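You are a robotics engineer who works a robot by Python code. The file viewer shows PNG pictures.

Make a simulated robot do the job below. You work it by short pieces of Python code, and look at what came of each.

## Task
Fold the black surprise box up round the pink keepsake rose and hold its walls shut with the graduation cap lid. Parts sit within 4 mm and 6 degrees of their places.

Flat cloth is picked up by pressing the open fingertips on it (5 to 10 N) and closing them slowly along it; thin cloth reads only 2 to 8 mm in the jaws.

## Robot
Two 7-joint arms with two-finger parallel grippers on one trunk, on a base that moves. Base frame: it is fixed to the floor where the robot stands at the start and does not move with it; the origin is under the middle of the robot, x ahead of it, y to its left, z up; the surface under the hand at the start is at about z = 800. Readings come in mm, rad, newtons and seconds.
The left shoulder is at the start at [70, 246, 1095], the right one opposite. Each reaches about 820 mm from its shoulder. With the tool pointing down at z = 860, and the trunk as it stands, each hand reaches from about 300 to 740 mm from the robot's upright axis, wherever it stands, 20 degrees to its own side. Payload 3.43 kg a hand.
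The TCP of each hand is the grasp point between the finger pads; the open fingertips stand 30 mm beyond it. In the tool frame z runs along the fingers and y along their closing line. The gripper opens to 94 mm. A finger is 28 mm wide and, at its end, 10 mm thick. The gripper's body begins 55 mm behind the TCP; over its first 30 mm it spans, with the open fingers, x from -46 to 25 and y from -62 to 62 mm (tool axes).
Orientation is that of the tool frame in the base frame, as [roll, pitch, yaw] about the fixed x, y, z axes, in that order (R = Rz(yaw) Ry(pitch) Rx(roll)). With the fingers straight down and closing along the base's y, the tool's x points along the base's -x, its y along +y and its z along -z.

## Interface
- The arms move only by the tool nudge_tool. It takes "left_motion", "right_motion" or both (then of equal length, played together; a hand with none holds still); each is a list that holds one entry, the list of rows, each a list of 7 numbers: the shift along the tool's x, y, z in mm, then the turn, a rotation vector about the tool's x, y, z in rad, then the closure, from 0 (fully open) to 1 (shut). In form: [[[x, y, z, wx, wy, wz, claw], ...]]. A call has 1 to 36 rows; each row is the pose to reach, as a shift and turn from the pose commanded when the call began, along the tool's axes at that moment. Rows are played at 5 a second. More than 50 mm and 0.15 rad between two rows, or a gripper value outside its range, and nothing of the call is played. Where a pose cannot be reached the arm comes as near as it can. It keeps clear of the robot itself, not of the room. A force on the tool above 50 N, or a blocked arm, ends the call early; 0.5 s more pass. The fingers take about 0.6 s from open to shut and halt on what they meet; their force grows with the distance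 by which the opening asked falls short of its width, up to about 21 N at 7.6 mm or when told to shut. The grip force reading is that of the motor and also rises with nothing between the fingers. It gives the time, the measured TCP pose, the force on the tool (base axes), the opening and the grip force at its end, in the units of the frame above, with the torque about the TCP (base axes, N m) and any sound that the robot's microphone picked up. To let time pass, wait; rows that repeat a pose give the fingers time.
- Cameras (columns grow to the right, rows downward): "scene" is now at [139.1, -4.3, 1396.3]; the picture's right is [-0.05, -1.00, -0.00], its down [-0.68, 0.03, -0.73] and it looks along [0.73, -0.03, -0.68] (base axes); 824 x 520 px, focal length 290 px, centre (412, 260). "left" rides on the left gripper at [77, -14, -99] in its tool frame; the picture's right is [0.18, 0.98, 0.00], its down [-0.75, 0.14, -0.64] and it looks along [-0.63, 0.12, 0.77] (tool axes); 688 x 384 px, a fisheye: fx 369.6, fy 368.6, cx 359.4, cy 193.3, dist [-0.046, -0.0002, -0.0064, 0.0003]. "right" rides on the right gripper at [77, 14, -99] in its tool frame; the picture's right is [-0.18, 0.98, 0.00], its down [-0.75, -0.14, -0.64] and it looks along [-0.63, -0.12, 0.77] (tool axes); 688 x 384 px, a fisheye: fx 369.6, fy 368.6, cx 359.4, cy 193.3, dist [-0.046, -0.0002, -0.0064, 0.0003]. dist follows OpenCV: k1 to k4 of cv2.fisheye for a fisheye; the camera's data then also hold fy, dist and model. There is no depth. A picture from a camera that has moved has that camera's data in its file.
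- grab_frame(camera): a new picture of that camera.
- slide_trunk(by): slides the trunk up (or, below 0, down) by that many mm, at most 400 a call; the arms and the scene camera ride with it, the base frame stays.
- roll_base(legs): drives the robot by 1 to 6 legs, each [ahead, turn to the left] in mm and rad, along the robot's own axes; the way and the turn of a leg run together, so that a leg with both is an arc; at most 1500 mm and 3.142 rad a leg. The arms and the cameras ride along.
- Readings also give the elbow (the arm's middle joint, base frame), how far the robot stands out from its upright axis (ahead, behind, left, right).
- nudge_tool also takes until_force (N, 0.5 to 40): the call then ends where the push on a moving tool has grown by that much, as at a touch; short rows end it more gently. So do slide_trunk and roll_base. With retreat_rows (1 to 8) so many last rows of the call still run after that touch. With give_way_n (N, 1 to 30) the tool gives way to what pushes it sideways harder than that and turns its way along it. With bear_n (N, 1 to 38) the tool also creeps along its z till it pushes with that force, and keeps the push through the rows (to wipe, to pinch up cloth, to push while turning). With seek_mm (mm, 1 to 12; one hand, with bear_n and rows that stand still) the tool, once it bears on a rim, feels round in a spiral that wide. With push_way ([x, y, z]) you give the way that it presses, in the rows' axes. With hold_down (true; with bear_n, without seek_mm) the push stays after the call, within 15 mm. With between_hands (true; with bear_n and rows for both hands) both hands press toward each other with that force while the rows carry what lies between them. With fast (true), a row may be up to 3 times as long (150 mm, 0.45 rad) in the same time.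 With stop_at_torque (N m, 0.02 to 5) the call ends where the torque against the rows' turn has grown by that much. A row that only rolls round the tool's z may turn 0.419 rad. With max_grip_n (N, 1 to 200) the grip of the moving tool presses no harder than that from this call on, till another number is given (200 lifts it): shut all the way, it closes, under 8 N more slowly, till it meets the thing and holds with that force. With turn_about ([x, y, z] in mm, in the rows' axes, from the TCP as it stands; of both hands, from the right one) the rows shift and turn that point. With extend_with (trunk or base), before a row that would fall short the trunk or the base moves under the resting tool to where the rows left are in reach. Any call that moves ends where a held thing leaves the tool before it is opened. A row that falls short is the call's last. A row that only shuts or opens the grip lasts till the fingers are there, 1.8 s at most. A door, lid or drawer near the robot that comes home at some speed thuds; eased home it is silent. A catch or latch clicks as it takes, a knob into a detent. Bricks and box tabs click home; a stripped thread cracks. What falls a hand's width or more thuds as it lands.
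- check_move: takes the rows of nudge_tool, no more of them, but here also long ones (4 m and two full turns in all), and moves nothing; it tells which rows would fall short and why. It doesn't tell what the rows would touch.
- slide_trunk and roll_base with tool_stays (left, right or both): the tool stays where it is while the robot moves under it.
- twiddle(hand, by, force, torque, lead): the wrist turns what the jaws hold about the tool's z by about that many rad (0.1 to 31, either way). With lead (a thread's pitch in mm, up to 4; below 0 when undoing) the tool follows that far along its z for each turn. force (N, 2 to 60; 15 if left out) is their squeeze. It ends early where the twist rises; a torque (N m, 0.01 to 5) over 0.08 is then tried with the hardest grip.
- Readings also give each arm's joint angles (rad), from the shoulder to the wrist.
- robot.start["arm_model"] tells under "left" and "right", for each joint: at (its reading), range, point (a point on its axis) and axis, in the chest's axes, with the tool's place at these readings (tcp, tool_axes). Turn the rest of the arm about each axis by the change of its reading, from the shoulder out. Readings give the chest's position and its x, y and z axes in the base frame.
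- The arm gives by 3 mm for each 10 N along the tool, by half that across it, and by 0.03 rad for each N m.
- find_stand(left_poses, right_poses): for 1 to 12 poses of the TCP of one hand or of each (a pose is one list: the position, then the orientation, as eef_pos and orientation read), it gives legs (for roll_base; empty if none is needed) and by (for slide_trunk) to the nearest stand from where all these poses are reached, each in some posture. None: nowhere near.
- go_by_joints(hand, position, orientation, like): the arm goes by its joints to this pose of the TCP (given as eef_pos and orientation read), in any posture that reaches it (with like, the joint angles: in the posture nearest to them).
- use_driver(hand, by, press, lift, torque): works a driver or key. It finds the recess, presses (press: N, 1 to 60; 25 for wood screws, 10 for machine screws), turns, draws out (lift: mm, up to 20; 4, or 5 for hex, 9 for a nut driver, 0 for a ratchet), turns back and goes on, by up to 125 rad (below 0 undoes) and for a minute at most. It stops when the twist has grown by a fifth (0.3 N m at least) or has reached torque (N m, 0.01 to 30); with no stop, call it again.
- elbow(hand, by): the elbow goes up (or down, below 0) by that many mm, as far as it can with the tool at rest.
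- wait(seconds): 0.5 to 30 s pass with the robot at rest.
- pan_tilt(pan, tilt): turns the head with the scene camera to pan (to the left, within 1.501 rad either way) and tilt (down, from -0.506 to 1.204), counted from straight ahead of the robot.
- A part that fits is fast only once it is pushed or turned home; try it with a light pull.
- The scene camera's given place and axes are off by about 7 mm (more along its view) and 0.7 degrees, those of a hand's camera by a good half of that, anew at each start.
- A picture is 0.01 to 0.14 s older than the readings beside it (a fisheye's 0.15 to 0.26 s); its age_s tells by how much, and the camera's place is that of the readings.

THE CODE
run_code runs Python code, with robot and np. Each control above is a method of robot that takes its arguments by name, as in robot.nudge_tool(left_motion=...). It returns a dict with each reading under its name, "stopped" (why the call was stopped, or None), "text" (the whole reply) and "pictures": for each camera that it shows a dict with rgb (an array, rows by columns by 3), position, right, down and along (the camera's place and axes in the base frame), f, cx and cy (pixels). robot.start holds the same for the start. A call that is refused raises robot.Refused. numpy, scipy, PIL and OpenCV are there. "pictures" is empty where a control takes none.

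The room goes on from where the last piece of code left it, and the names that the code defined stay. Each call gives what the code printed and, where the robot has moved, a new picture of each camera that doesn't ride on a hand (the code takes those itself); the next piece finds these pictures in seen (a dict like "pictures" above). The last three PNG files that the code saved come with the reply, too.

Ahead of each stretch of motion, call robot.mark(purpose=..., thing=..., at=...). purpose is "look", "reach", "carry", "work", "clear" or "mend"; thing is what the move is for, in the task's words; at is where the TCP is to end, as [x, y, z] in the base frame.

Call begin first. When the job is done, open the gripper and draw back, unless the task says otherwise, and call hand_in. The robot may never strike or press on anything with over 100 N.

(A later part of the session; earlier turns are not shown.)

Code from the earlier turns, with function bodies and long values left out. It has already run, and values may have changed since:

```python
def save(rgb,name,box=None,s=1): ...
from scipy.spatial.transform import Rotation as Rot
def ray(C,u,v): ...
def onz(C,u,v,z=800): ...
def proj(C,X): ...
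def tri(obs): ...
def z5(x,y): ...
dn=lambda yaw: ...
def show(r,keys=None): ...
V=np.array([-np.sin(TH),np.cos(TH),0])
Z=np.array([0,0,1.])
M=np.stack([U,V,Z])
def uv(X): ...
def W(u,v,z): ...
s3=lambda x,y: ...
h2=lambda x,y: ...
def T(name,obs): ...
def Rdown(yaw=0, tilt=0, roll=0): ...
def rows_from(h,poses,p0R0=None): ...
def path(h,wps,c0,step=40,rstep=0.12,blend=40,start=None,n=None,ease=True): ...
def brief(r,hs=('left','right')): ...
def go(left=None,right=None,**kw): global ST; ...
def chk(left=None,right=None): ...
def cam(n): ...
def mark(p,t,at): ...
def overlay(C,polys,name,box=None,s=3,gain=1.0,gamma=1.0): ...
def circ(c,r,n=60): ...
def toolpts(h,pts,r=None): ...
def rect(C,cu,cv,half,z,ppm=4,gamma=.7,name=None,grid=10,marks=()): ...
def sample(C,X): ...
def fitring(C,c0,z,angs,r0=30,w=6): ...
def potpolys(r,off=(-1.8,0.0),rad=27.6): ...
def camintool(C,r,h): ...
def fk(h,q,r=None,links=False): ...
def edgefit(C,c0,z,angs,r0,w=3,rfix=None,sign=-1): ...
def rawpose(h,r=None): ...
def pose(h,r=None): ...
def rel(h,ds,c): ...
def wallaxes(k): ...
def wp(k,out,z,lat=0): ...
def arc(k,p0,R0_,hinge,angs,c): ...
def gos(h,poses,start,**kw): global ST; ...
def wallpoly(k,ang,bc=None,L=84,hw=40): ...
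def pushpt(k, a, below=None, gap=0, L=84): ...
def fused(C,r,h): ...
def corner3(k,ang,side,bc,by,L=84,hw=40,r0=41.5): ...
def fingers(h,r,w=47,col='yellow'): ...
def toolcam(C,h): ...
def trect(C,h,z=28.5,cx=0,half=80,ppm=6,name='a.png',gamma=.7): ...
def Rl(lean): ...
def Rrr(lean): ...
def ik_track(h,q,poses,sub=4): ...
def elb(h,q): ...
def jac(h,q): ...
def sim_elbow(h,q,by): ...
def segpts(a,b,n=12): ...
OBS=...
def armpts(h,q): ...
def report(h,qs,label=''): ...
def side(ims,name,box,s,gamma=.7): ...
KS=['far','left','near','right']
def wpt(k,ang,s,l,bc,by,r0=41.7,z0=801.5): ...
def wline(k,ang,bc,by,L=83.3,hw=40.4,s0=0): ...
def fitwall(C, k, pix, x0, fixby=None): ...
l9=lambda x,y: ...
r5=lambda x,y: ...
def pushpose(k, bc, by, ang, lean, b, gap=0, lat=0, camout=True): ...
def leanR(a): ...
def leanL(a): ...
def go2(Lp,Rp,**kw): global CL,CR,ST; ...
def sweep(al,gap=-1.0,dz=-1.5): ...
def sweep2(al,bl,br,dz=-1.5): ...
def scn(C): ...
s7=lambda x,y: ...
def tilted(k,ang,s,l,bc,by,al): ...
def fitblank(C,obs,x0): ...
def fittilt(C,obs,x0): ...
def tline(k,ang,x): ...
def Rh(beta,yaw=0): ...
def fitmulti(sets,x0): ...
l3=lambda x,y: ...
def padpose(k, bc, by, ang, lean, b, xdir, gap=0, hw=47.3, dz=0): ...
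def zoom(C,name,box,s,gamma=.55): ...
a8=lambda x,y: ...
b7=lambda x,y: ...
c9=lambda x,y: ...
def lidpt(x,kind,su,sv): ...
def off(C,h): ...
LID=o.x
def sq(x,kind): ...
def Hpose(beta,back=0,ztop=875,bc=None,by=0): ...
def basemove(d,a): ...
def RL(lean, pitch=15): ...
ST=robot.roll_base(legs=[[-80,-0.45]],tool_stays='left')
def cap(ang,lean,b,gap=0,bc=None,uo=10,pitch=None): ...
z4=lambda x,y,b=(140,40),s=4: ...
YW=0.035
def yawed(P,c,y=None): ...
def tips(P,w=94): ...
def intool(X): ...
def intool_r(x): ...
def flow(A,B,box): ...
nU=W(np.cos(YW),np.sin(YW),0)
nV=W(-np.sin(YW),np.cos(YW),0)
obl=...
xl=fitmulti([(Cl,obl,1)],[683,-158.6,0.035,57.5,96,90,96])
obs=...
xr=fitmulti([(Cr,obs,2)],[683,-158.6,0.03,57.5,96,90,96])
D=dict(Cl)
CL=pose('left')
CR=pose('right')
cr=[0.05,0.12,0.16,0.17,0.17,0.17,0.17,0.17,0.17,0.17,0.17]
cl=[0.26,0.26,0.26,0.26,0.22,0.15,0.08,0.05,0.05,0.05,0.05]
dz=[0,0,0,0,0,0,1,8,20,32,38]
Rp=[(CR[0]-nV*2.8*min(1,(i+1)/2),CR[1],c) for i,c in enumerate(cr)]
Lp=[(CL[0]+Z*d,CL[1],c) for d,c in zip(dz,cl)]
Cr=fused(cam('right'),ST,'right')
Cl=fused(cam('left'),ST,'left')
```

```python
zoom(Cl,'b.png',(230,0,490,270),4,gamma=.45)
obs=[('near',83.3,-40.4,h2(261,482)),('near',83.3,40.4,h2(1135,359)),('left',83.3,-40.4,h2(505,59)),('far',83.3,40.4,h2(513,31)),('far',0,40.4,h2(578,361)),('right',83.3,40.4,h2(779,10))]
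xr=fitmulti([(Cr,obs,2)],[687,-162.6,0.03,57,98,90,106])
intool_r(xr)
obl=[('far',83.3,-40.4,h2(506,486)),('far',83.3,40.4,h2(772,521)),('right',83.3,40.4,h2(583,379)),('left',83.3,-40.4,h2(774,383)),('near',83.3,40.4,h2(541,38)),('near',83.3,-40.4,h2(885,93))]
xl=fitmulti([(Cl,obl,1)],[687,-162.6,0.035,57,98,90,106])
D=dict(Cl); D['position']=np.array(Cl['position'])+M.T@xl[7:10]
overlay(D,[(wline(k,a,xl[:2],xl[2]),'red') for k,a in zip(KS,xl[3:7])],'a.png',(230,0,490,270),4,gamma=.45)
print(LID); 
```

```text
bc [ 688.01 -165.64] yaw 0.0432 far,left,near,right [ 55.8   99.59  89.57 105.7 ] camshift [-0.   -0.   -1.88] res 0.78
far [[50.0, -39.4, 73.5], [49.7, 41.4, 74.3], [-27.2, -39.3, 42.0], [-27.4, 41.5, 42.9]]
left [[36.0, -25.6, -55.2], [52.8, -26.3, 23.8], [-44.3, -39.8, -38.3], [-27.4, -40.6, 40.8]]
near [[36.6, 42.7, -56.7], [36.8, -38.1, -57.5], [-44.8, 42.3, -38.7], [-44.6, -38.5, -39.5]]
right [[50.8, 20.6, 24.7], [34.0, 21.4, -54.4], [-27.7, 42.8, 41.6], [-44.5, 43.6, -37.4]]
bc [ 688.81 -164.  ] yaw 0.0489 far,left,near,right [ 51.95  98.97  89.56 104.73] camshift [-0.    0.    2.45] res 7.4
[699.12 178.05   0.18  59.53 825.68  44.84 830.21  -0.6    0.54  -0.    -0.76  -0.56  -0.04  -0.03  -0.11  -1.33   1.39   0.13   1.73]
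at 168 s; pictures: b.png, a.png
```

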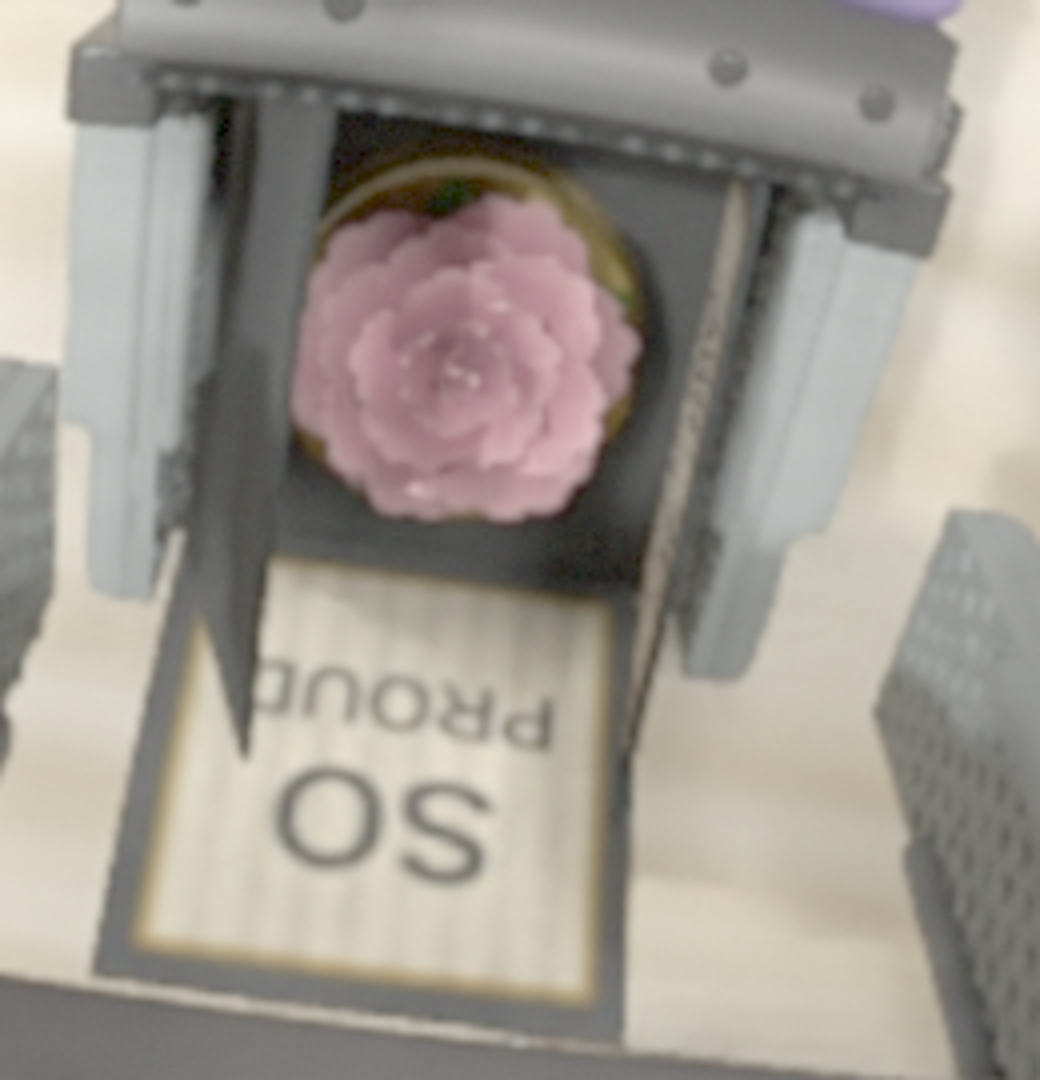

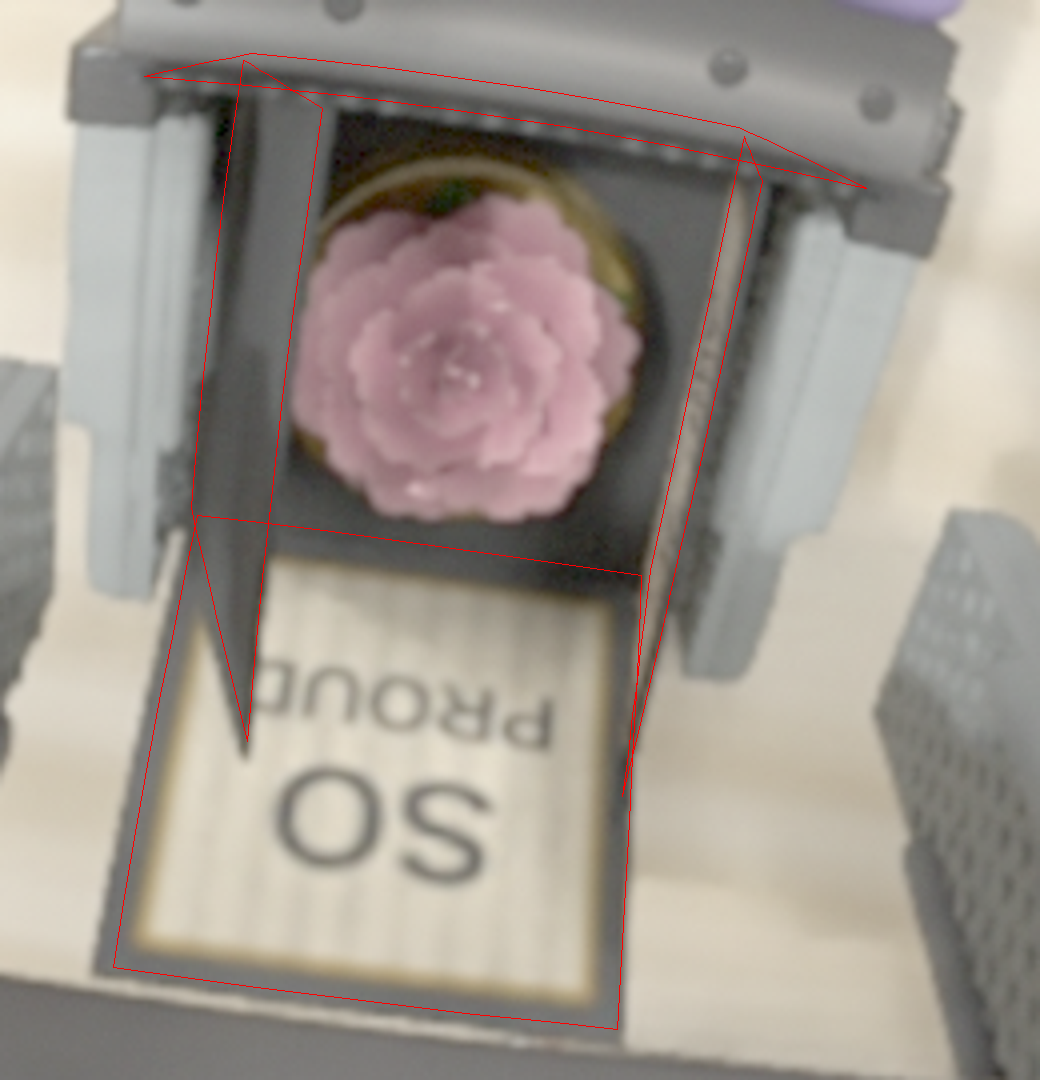

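```python
zb=lambda x,y:z4(x,y,(230,0))
obl=[('far',83.3,-40.4,zb(94,973)),('far',83.3,40.4,zb(625,1042)),('right',83.3,40.4,zb(247,760)),('near',83.3,40.4,zb(152,77)),('near',83.3,-40.4,zb(858,192)),('right',0,40.4,zb(186,527)),('right',83.3,-40.4,zb(338,108))]
xl=fitmulti([(Cl,obl,1.5)],[687,-162.6,0.035,57,99.5,90,106])
D=dict(Cl); D['position']=np.array(Cl['position'])+M.T@xl[7:10]
overlay(D,[(wline(k,a,xl[:2],xl[2]),'red') for k,a in zip(KS,xl[3:7])],'a.png',(230,0,490,270),4,gamma=.45)
Cl_box=Cl; Cr_box=Cr; xr_box=xr
S=cam('scene'); zoom(S,'b.png',(100,260,280,390),7,gamma=.7)
```

```text
bc [ 689.94 -164.16] yaw 0.0412 far,left,near,right [ 56.15  99.5   88.85 105.82] camshift [-0.    0.   -0.34] res 3.68
at 168 s; pictures: a.png, b.png
```

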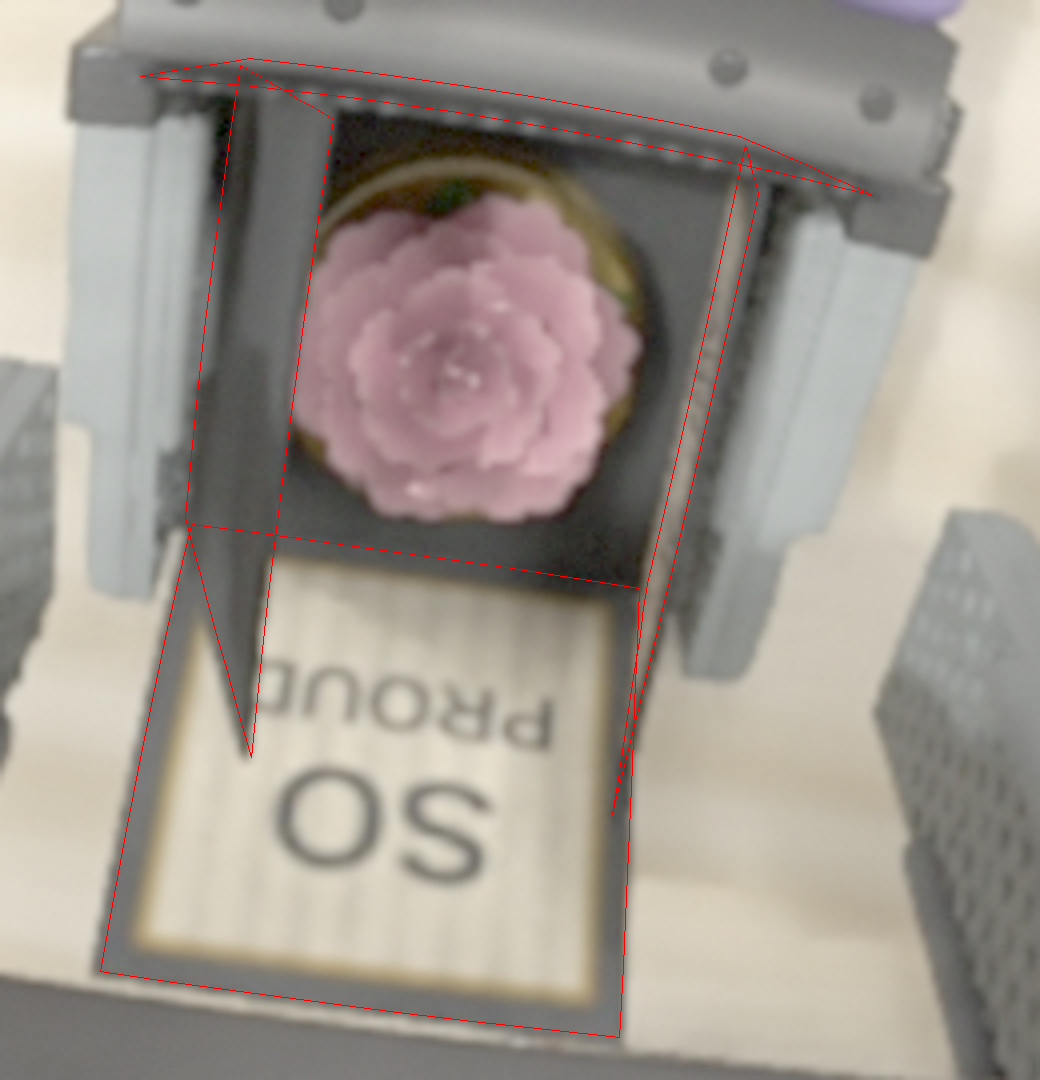

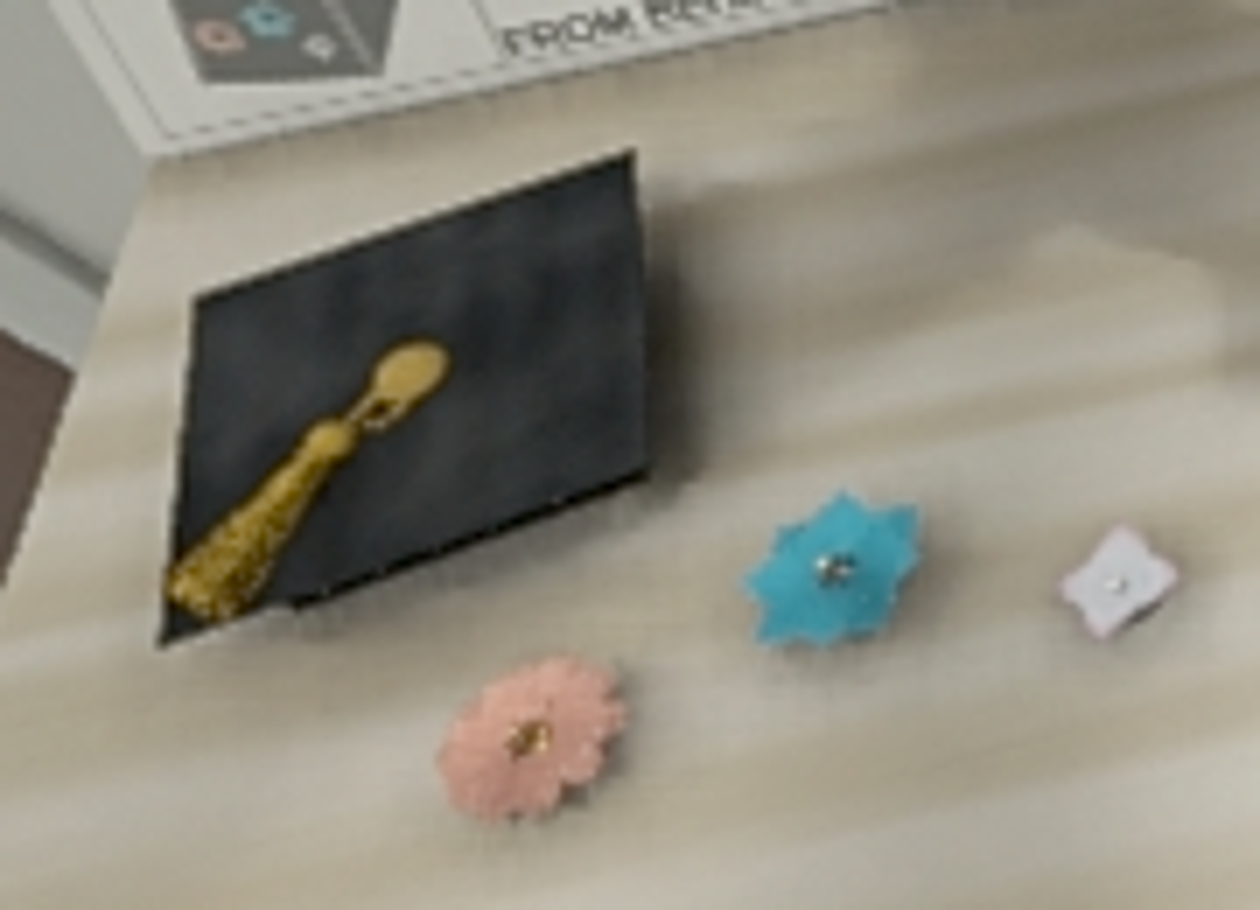

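```python
BL=np.array([689.9,-164.2]); BC=np.array([688.0,-165.6]); YW=0.042
CL=pose('left')
Qg=Rdown(-np.pi/4+LID[2]); G=W(LID[0],LID[1],856.5)
Lp=path('left',[(W(695,60,935),Rdown(-0.45),0.35),(G+Z*32,Qg,0.52)],0.05,step=40,blend=90)
for P in Lp: print(np.round(uv(P[0])),round(P[2],2))
chk(left=Lp)
qs=ik_track('left',ST['left_joint angles'],Lp+[(G,Qg,1)]); q1=report('left',qs,'to lid')
def lidpose(ur,zb,al,vr=0,bc=None,yw=None):
    # TCP pose with the far skirt's inner bottom edge at ur (box axes), height zb; far side lower by al deg
    bc=BL if bc is None else bc; yw=YW if yw is None else yw
    Rl=Rot.from_rotvec(V*np.radians(al))
    e=W(bc[0]+ur,bc[1]+vr,zb)
    p=e+Rl.apply(W(-43.5,0,56))
    return yawed((p,Rl*Rdown(-np.pi/4)),bc,yw)
seq=[(G+Z*60,Qg,1),lidpose(100,900,16,80)+(1,),lidpose(100,863,16)+(1,),lidpose(70,872,11)+(1,),lidpose(43,877,7)+(1,),lidpose(43,877,0)+(1,),lidpose(43,860,0)+(1,)]
pp2=path('left',seq,1,start=(G,Qg))
qs=ik_track('left',q1,pp2); report('left',qs,'to box')
for s in seq: print(np.round(uv(s[0])))
```

```text
[ 693. -144.  935.] 0.07
[ 693. -114.  935.] 0.11
[693. -77. 935.] 0.16
[694. -39. 935.] 0.21
[694.  -1. 935.] 0.27
[695.  36. 934.] 0.32
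[696.  73. 928.] 0.37
[697. 108. 916.] 0.42
[698. 143. 902.] 0.47
[699. 168. 893.] 0.5
[699. 178. 888.] 0.52
every row is in reach
to lid {'scard': 460, 'pick': 173, 'gcard': 212, 'planter': 236, 'orange': 219} margin 0.27 j 1 end elbow [ 419.  246. 1220.] q [ 2.6   0.97  0.04  1.72 -0.74 -1.15  0.04] maxstep 0.11
to box {'scard': 439, 'pick': 152, 'gcard': 153, 'planter': 189, 'orange': 190} margin 0.24 j 1 end elbow [ 489.   34. 1289.] q [ 2.41  0.18  0.52  1.7  -0.31 -1.08  0.39] maxstep 0.3
[699. 178. 916.]
[760. -81. 966.]
[ 763. -161.  929.]
[ 728. -163.  935.]
[ 697. -164.  938.]
[ 689. -164.  933.]
[ 689. -164.  916.]
at 168 s; pictures: scene
```

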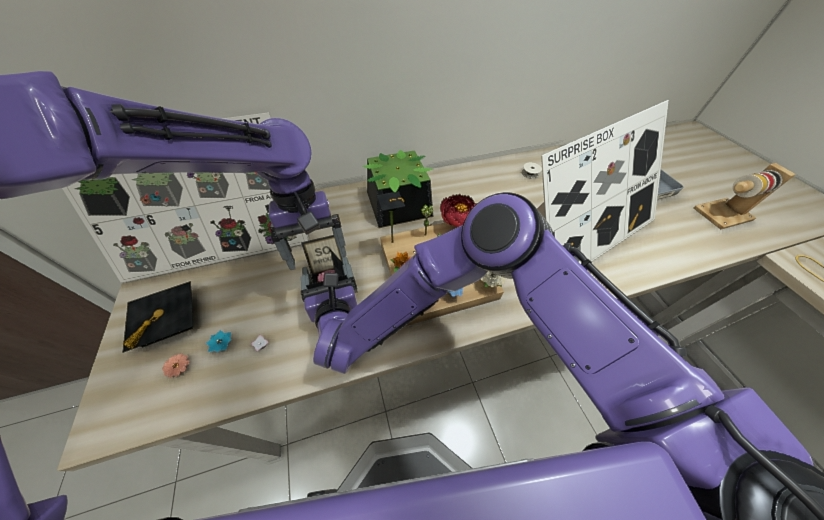

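```python
mark('reach','graduation cap lid',G)
gos('left',Lp,CL); CL=Lp[-1][:2]
Cl=fused(cam('left'),ST,'left')
overlay(Cl,[(sq(LID,'B'),'red'),([lidpt(LID,'K',0,0)],'cyan')],'a.png',None,2,gamma=.6)
zoom(Cl,'b.png',(280,60,440,220),6,gamma=.7)
```

```text
t 171.1 stopped None
  left uv [697.02 176.2  887.26] ori [3.138, -0.004, 2.303] F [ 0.34 -0.13 -0.5 ] M [0.02, 0.0, 0.04] w 45.0 g 0.0 elbow [ 407.09  247.79 1230.2 ] q [2.704, 0.944, 0.012, 1.744, -0.684, -1.232, 0.059]
  left joints allow a turn about the tool's z of: [3.316, -4.189]
at 171 s; pictures: scene, a.png, b.png
```

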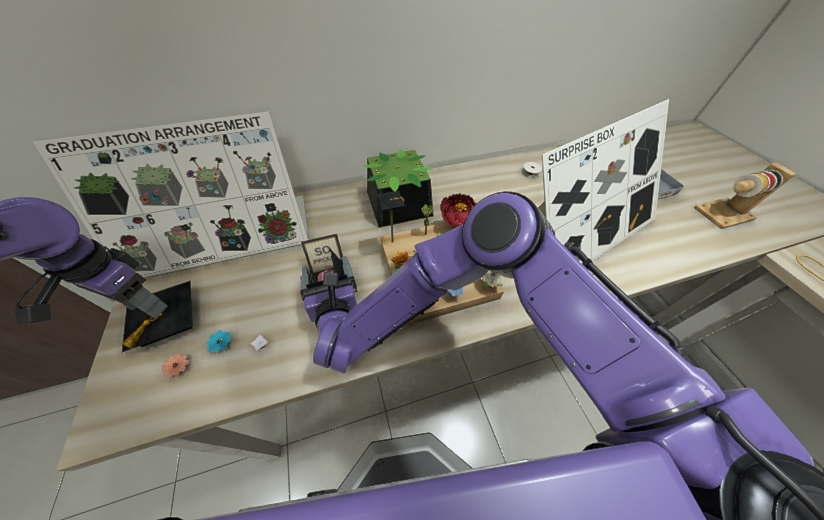

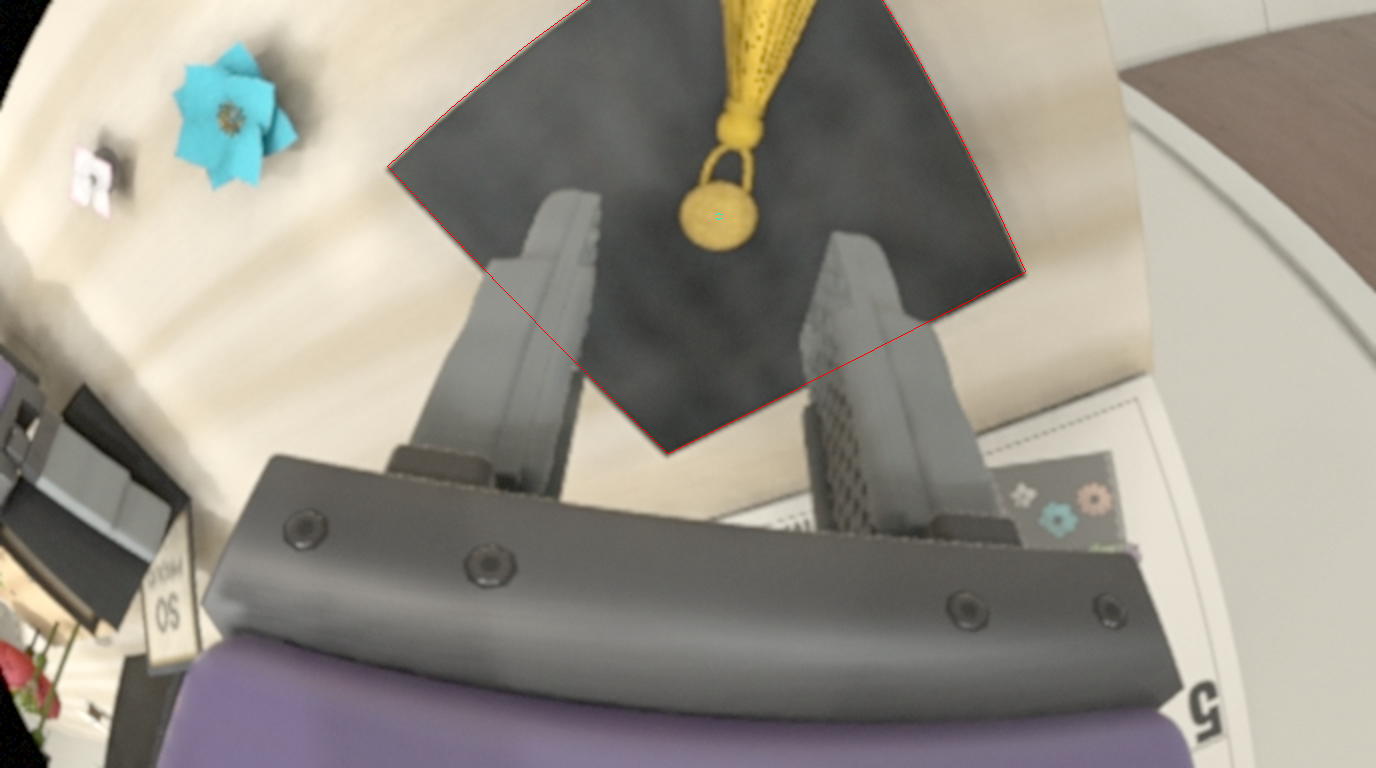

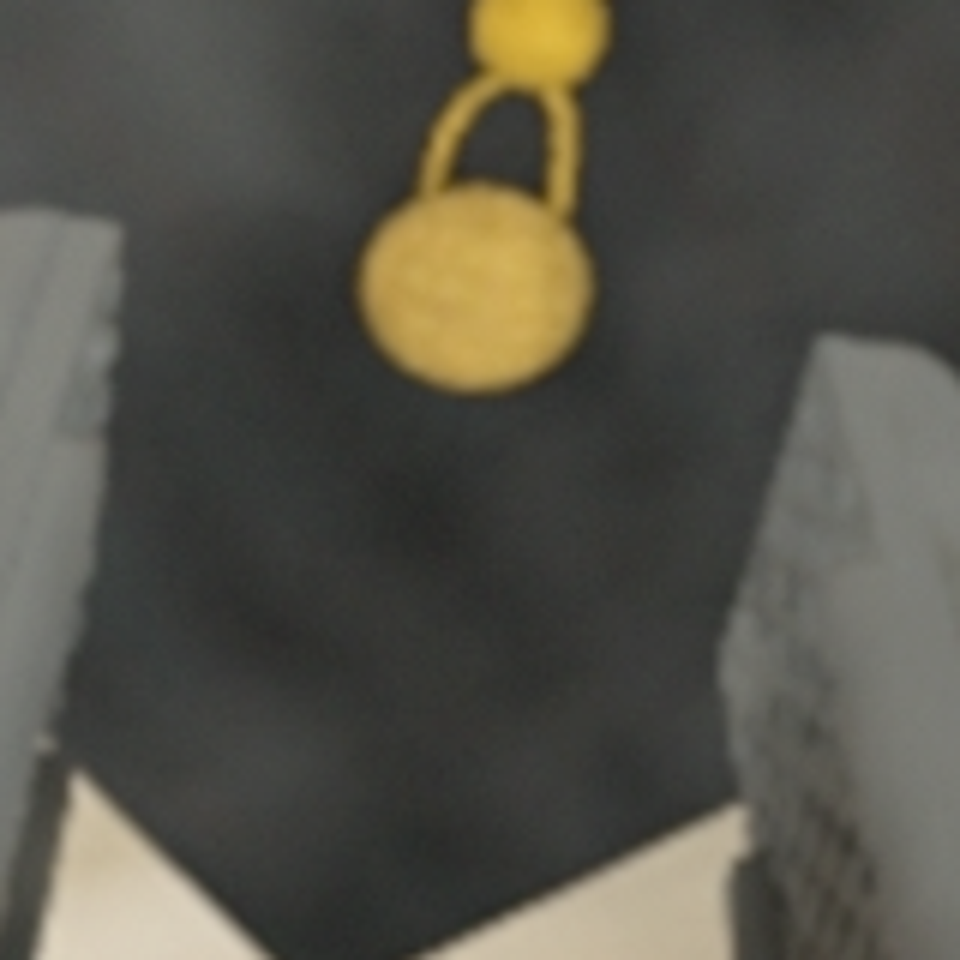

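```python
CL=pose('left')
Lp=[(W(LID[0],LID[1],z),Qg,c) for z,c in [(878,0.58),(869,0.64),(863,0.66),(859.5,0.66),(857.5,0.66),(856,0.66),(854.5,0.66),(853,0.66)]]
gos('left',Lp,CL,until_force=2.5)
Cl=fused(cam('left'),ST,'left')
overlay(Cl,[(sq(LID,'B'),'red'),([lidpt(LID,'K',0,0)],'cyan')],'a.png',None,2,gamma=.6)
```

```text
t 173.6 stopped stopped in row 8 (left hand): the force on the tool changed by as much as was asked; the commanded pose now lies on the row's line, as far along as the tool got
  left uv [699.94 179.54 858.87] ori [3.14, -0.004, 2.303] F [ 0.19 -0.37  0.3 ] M [-0.03, -0.03, -0.01] w 32.1 g 0.0 elbow [ 415.67  245.41 1217.1 ] q [2.606, 0.974, 0.049, 1.719, -0.744, -1.175, 0.049]
  left joints allow a turn about the tool's z of: [3.316, -4.189] | stopped in row 8 (left hand): the force on the tool changed by as much as was asked; the commanded pose now lies on the row's line, as far along as the tool got
at 174 s; pictures: scene, a.png
```

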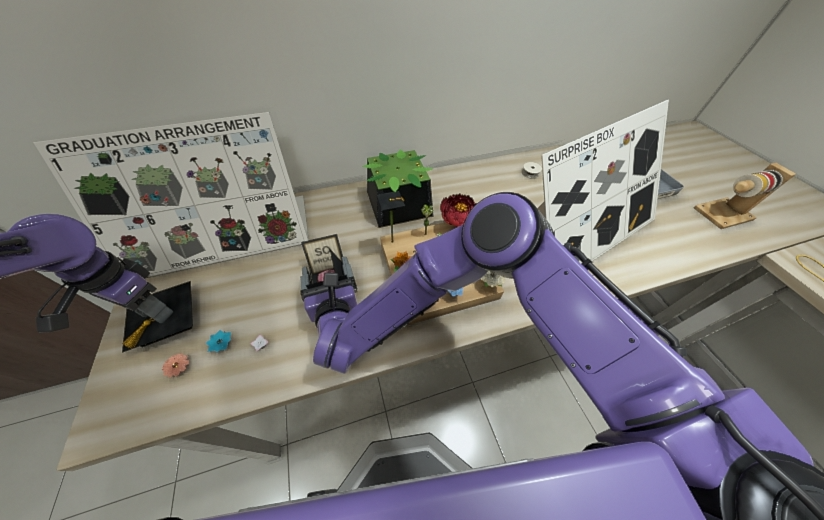

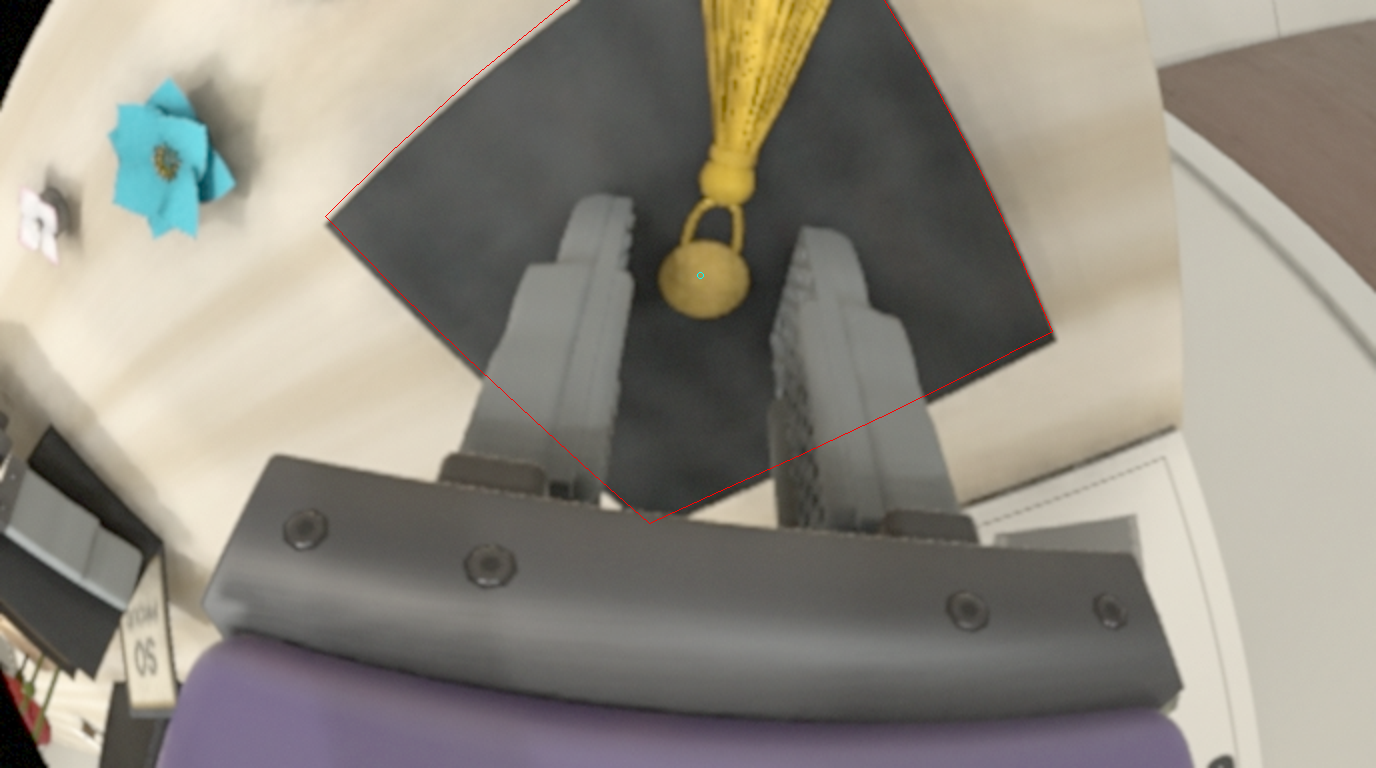

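```python
D=toolcam(Cl,'left')
for z in (24,26,28): print(z,onz(D,*h2(704,279),z))
for px in [(328,221),(1055,340)]: print(onz(D,*h2(*px),30))
print(uv(rawpose('left',ST)[0]),uv(fk('left',ST['left_joint angles'],ST)[0]))
trect(Cl,'left',z=30,cx=0,half=100,ppm=5,name='a.png',gamma=.6)
```

```text
24 [ 1.41 -0.6  24.  ]
26 [ 0.19 -0.42 26.  ]
28 [-1.02 -0.25 28.  ]
[  0.33 -83.01  30.  ]
[-1.31 82.91 30.  ]
[701.09 179.53 859.1 ] [699.   179.55 858.68]
at 174 s; pictures: a.png
```

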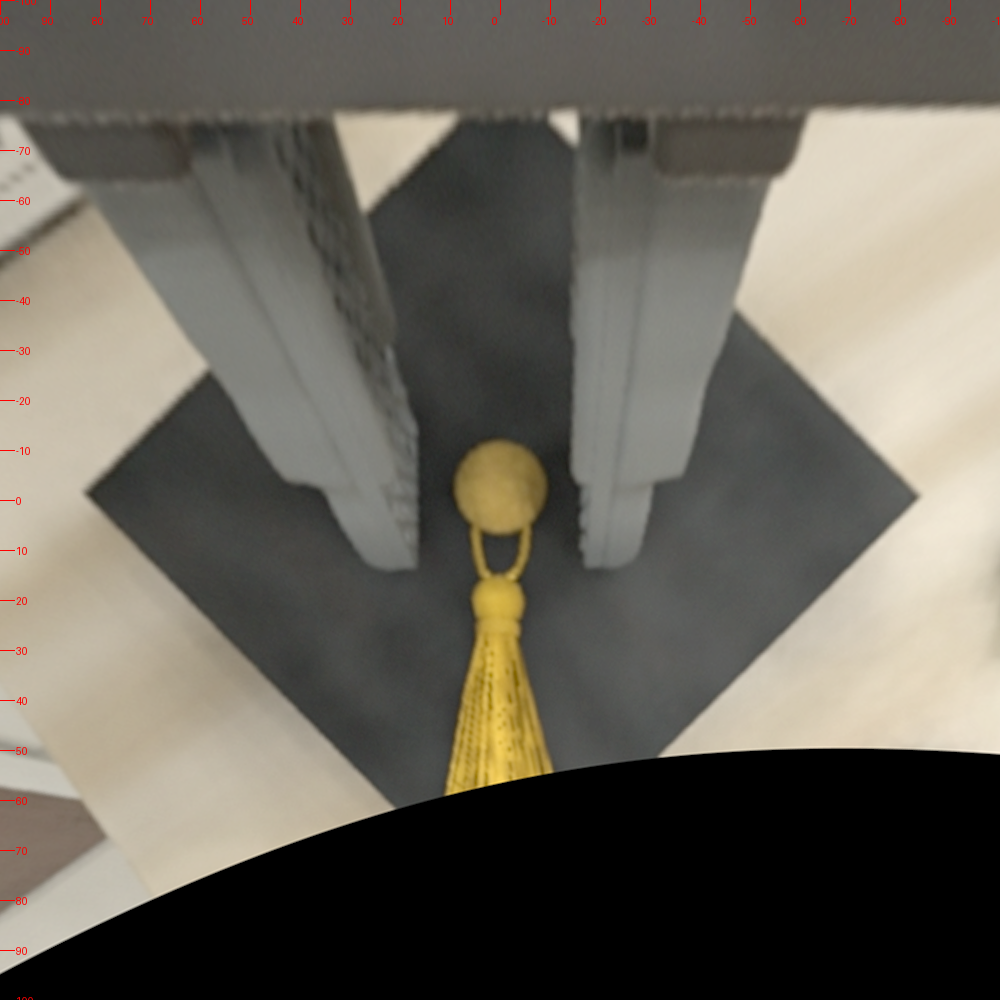

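```python
CL=pose('left'); Cl0=Cl
Lp=[(CL[0]-Z*0.4,CL[1],c) for c in (0.74,0.80,0.86,1.0,1.0)]+[(CL[0]+Z*d,CL[1],1.0) for d in (2,7,14,20)]
mark('carry','graduation cap lid',Lp[-1][0])
gos('left',Lp,CL); CL=Lp[-1][:2]
Cl=fused(cam('left'),ST,'left')
trect(Cl,'left',z=30,cx=0,half=100,ppm=5,name='a.png',gamma=.6)
zoom(Cl,'b.png',(0,0,688,384),2,gamma=.6)
```

```text
t 176.3 stopped None
  left uv [699.15 179.48 877.95] ori [3.14, -0.004, 2.303] F [1.   0.13 0.5 ] M [-0.01, -0.03, -0.03] w 16.2 g 19.5 elbow [ 414.28  251.25 1225.4 ] q [2.663, 0.962, 0.031, 1.724, -0.705, -1.218, 0.051]
  left joints allow a turn about the tool's z of: [3.316, -4.189]
at 176 s; pictures: scene, a.png, b.png
```

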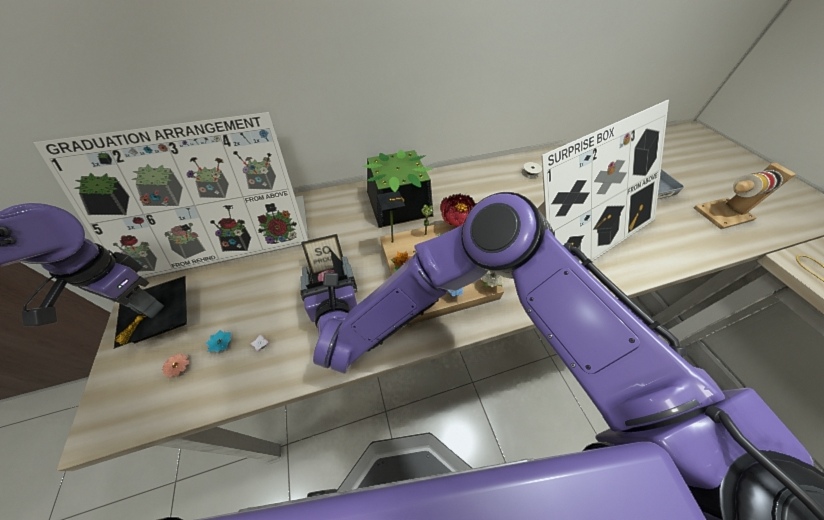

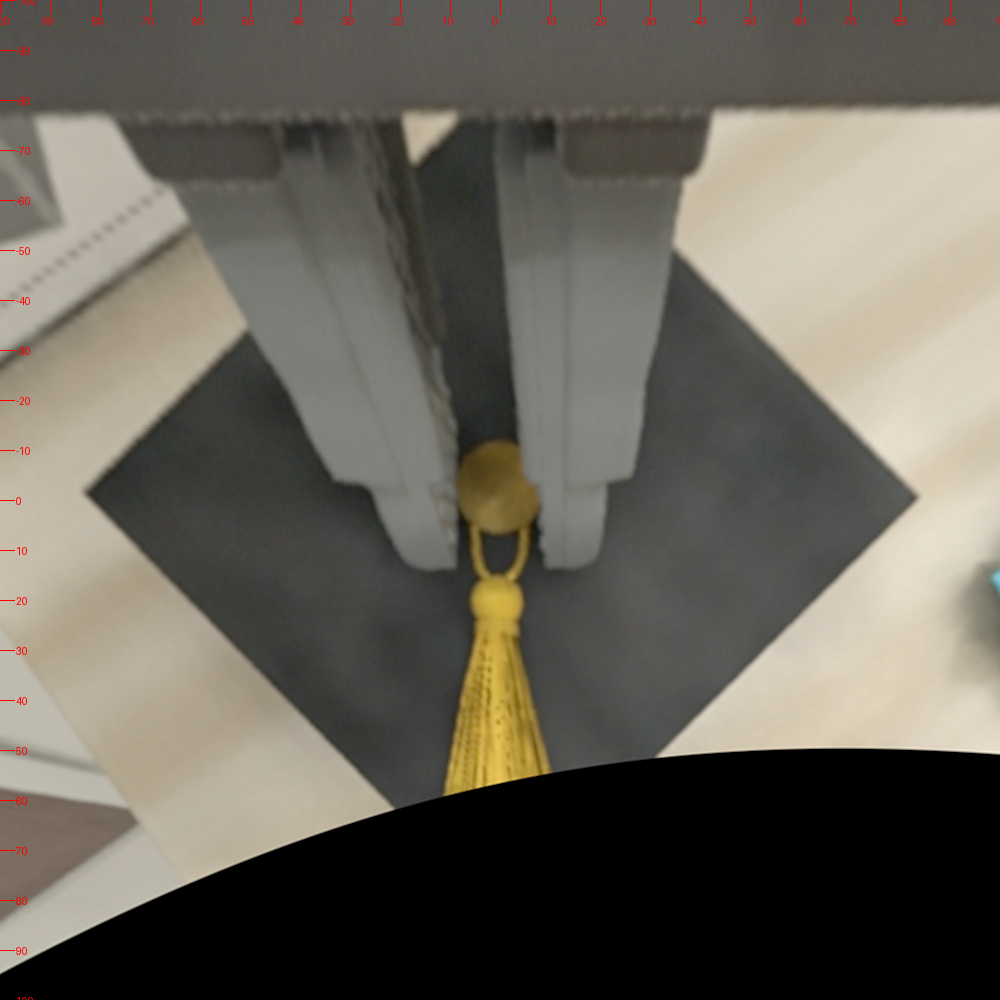

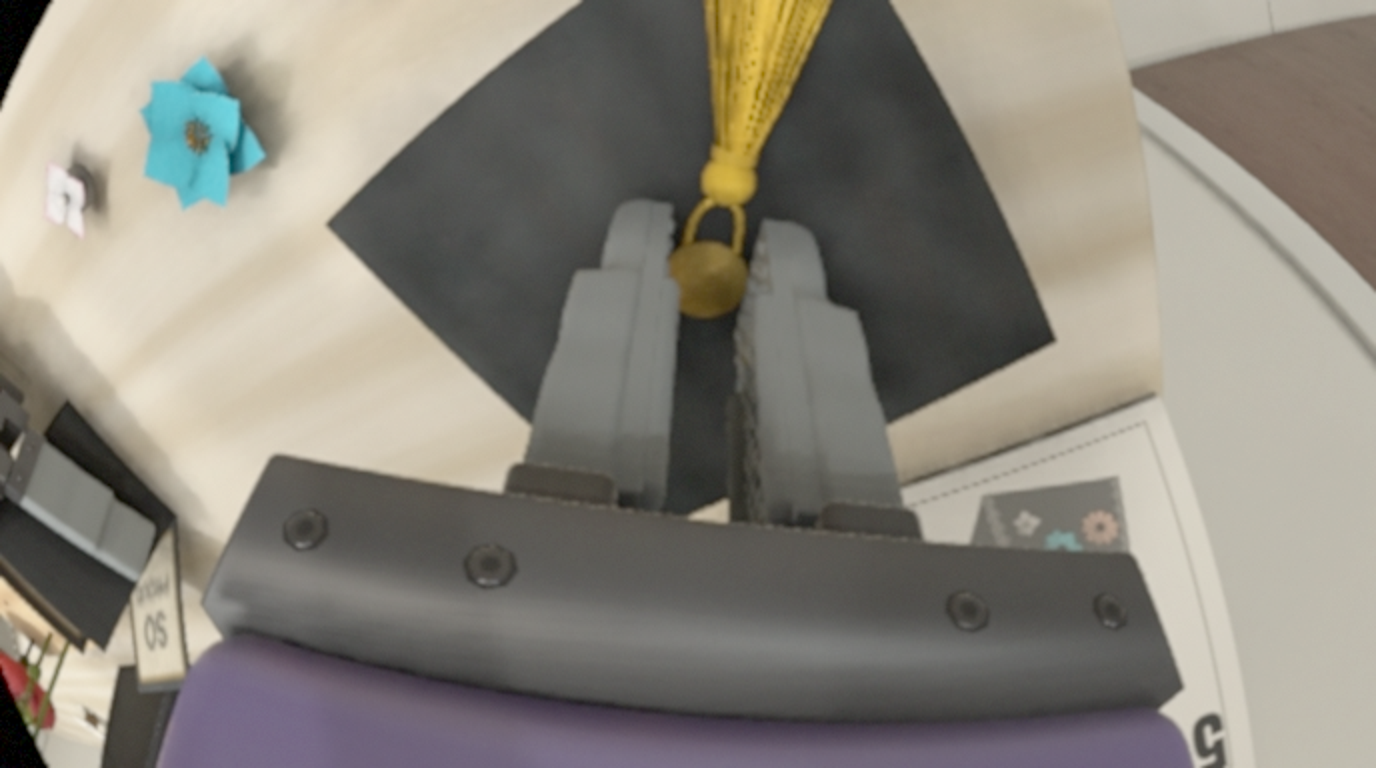

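```python
HB=58.0; LOFF=np.array([-0.6,0.,0.])
def lidpose(ur,zb,al,vr=0,bc=None,yw=None):
    bc=BL if bc is None else bc; yw=YW if yw is None else yw
    Rl=Rot.from_rotvec(V*np.radians(al)); Q=Rl*Rdown(-np.pi/4)
    e=W(bc[0]+ur,bc[1]+vr,zb)
    p=e+Rl.apply(W(-43.5,0,HB))-Q.apply(LOFF)
    return yawed((p,Q),bc,yw)
CL=pose('left')
E=lidpose(99,882,18)
Lp=path('left',[(W(712,110,935),Rot.from_rotvec(V*0.07)*Rdown(-0.65),1),(E[0]+V*70+Z*14,lidpose(99,882,17)[1],1),(E[0]+V*8+Z*9,E[1],1),(E[0],E[1],1)],1,step=32,blend=50)
def lidpts(P):
    out={}
    for nm,h,z in (('skirt',44.85,HB),('board',59,30)):
        r=h*np.sqrt(2); out[nm]=np.array([P[0]+P[1].apply(LOFF+[x,y,z]) for x,y in ((r,0),(0,r),(-r,0),(0,-r),(r,0))])
    return out
for P in Lp: print(np.round(uv(P[0])), np.round([uv(x) for x in lidpts(P)['skirt'][:4]]).tolist())
chk(left=Lp)
qs=ik_track('left',ST['left_joint angles'],Lp); report('left',qs)
print(np.round([uv(x) for x in OBS['gcard'][::max(1,len(OBS['gcard'])//8)]]))
```

```text
[701. 170. 886.] [[649.0, 206.0, 828.0], [737.0, 222.0, 827.0], [753.0, 133.0, 827.0], [664.0, 118.0, 828.0]]
[704. 151. 901.] [[652.0, 188.0, 845.0], [740.0, 203.0, 842.0], [755.0, 114.0, 842.0], [666.0, 99.0, 844.0]]
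[709. 128. 920.] [[655.0, 165.0, 865.0], [744.0, 178.0, 860.0], [757.0, 90.0, 860.0], [668.0, 76.0, 864.0]]
[714. 102. 935.] [[660.0, 140.0, 881.0], [749.0, 152.0, 874.0], [760.0, 63.0, 873.0], [672.0, 51.0, 880.0]]
[722.  73. 940.] [[666.0, 112.0, 888.0], [755.0, 123.0, 878.0], [765.0, 34.0, 877.0], [677.0, 23.0, 887.0]]
[729.  44. 945.] [[673.0, 83.0, 894.0], [761.0, 93.0, 881.0], [770.0, 3.0, 880.0], [682.0, -6.0, 893.0]]
[737.  15. 949.] [[679.0, 54.0, 900.0], [767.0, 63.0, 884.0], [775.0, -27.0, 884.0], [687.0, -35.0, 900.0]]
[745. -15. 953.] [[686.0, 26.0, 906.0], [774.0, 32.0, 888.0], [780.0, -57.0, 887.0], [693.0, -64.0, 906.0]]
[753. -44. 958.] [[693.0, -3.0, 912.0], [780.0, 2.0, 891.0], [785.0, -87.0, 890.0], [699.0, -93.0, 912.0]]
[760. -74. 962.] [[700.0, -32.0, 919.0], [786.0, -28.0, 894.0], [790.0, -117.0, 894.0], [704.0, -122.0, 918.0]]
[ 765. -103.  963.] [[703.0, -62.0, 921.0], [789.0, -58.0, 895.0], [793.0, -148.0, 895.0], [707.0, -151.0, 921.0]]
[ 765. -134.  961.] [[703.0, -92.0, 919.0], [789.0, -88.0, 892.0], [792.0, -178.0, 892.0], [707.0, -182.0, 919.0]]
[ 765. -153.  954.] [[703.0, -111.0, 913.0], [788.0, -107.0, 885.0], [792.0, -197.0, 885.0], [707.0, -201.0, 913.0]]
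[ 765. -161.  951.] [[703.0, -119.0, 909.0], [788.0, -115.0, 882.0], [792.0, -205.0, 882.0], [707.0, -208.0, 909.0]]
every row is in reach
 {'scard': 459, 'pick': 162, 'gcard': 157, 'planter': 192, 'orange': 250} margin 0.31 j 1 end elbow [ 540.    4. 1207.] q [ 2.06  0.11  0.6   0.95  0.17 -1.85  0.38] maxstep 0.12
[[ 838.   70.  800.]
 [ 923.   91.  947.]
 [ 993.  107. 1069.]
 [ 962.  238. 1069.]
 [ 931.  368. 1069.]
 [ 900.  499. 1069.]
 [ 895.  176.  935.]
 [ 864.  306.  935.]
 [ 833.  437.  935.]]
at 176 s; pictures: scene
```

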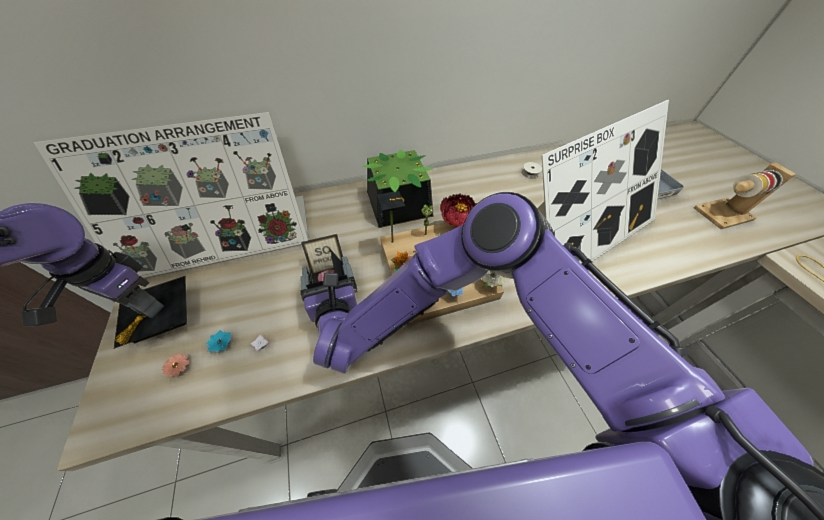

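```python
mark('carry','graduation cap lid',E[0])
gos('left',Lp,CL); CL=Lp[-1][:2]
brief(ST,['right'])
Cr=fused(cam('right'),ST,'right'); Cl=fused(cam('left'),ST,'left')
angs=dict(far=56,left=99.6,near=89.6,right=105.7)
def dense(P,n=8): return [a+(b-a)*s for a,b in zip(P,P[1:]) for s in np.linspace(0,1,n)]
def show():
    lp=lidpts(pose('left')); off=W(*(BC-BL),0)
    D=dict(Cr); D['position']=np.array(Cr['position'])+Z*-1.9
    overlay(D,[(wline(k,angs[k],BC,YW),'red') for k in KS]+[(dense(lp['skirt']+off),'cyan'),(dense(lp['board']+off),'lime')],'a.png',None,2,gamma=.55)
    overlay(Cl,[(wline(k,angs[k],BL,YW),'red') for k in KS]+[(dense(lp['board']),'lime')],'b.png',None,2,gamma=.55)
show()
```

```text
t 179.5 stopped None
  left uv [ 762.37 -162.08  953.64] ori [-2.913, -0.215, 2.139] F [-0.05 -0.22 -0.8 ] M [0.0, 0.0, 0.01] w 16.2 g 19.8 elbow [ 536.37    2.72 1211.4 ] q [2.086, 0.108, 0.578, 0.974, 0.187, -1.84, 0.374]
  left joints allow a turn about the tool's z of: [4.363, -2.967]
t 179.5 stopped None
  right uv [ 693.68 -163.38  839.05] ori [3.119, -1.362, -0.176] F [-0.55  1.    1.3 ] M [0.0, 0.03, -0.03] w 78.2 g 1.2 elbow [ 487.06 -417.93 1105.1 ] q [1.686, -0.215, 0.85, 1.628, -2.354, -1.723, -0.311]
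  left joints allow a turn about the tool's z of: [4.363, -2.967]
at 179 s; pictures: scene, a.png, b.png
```

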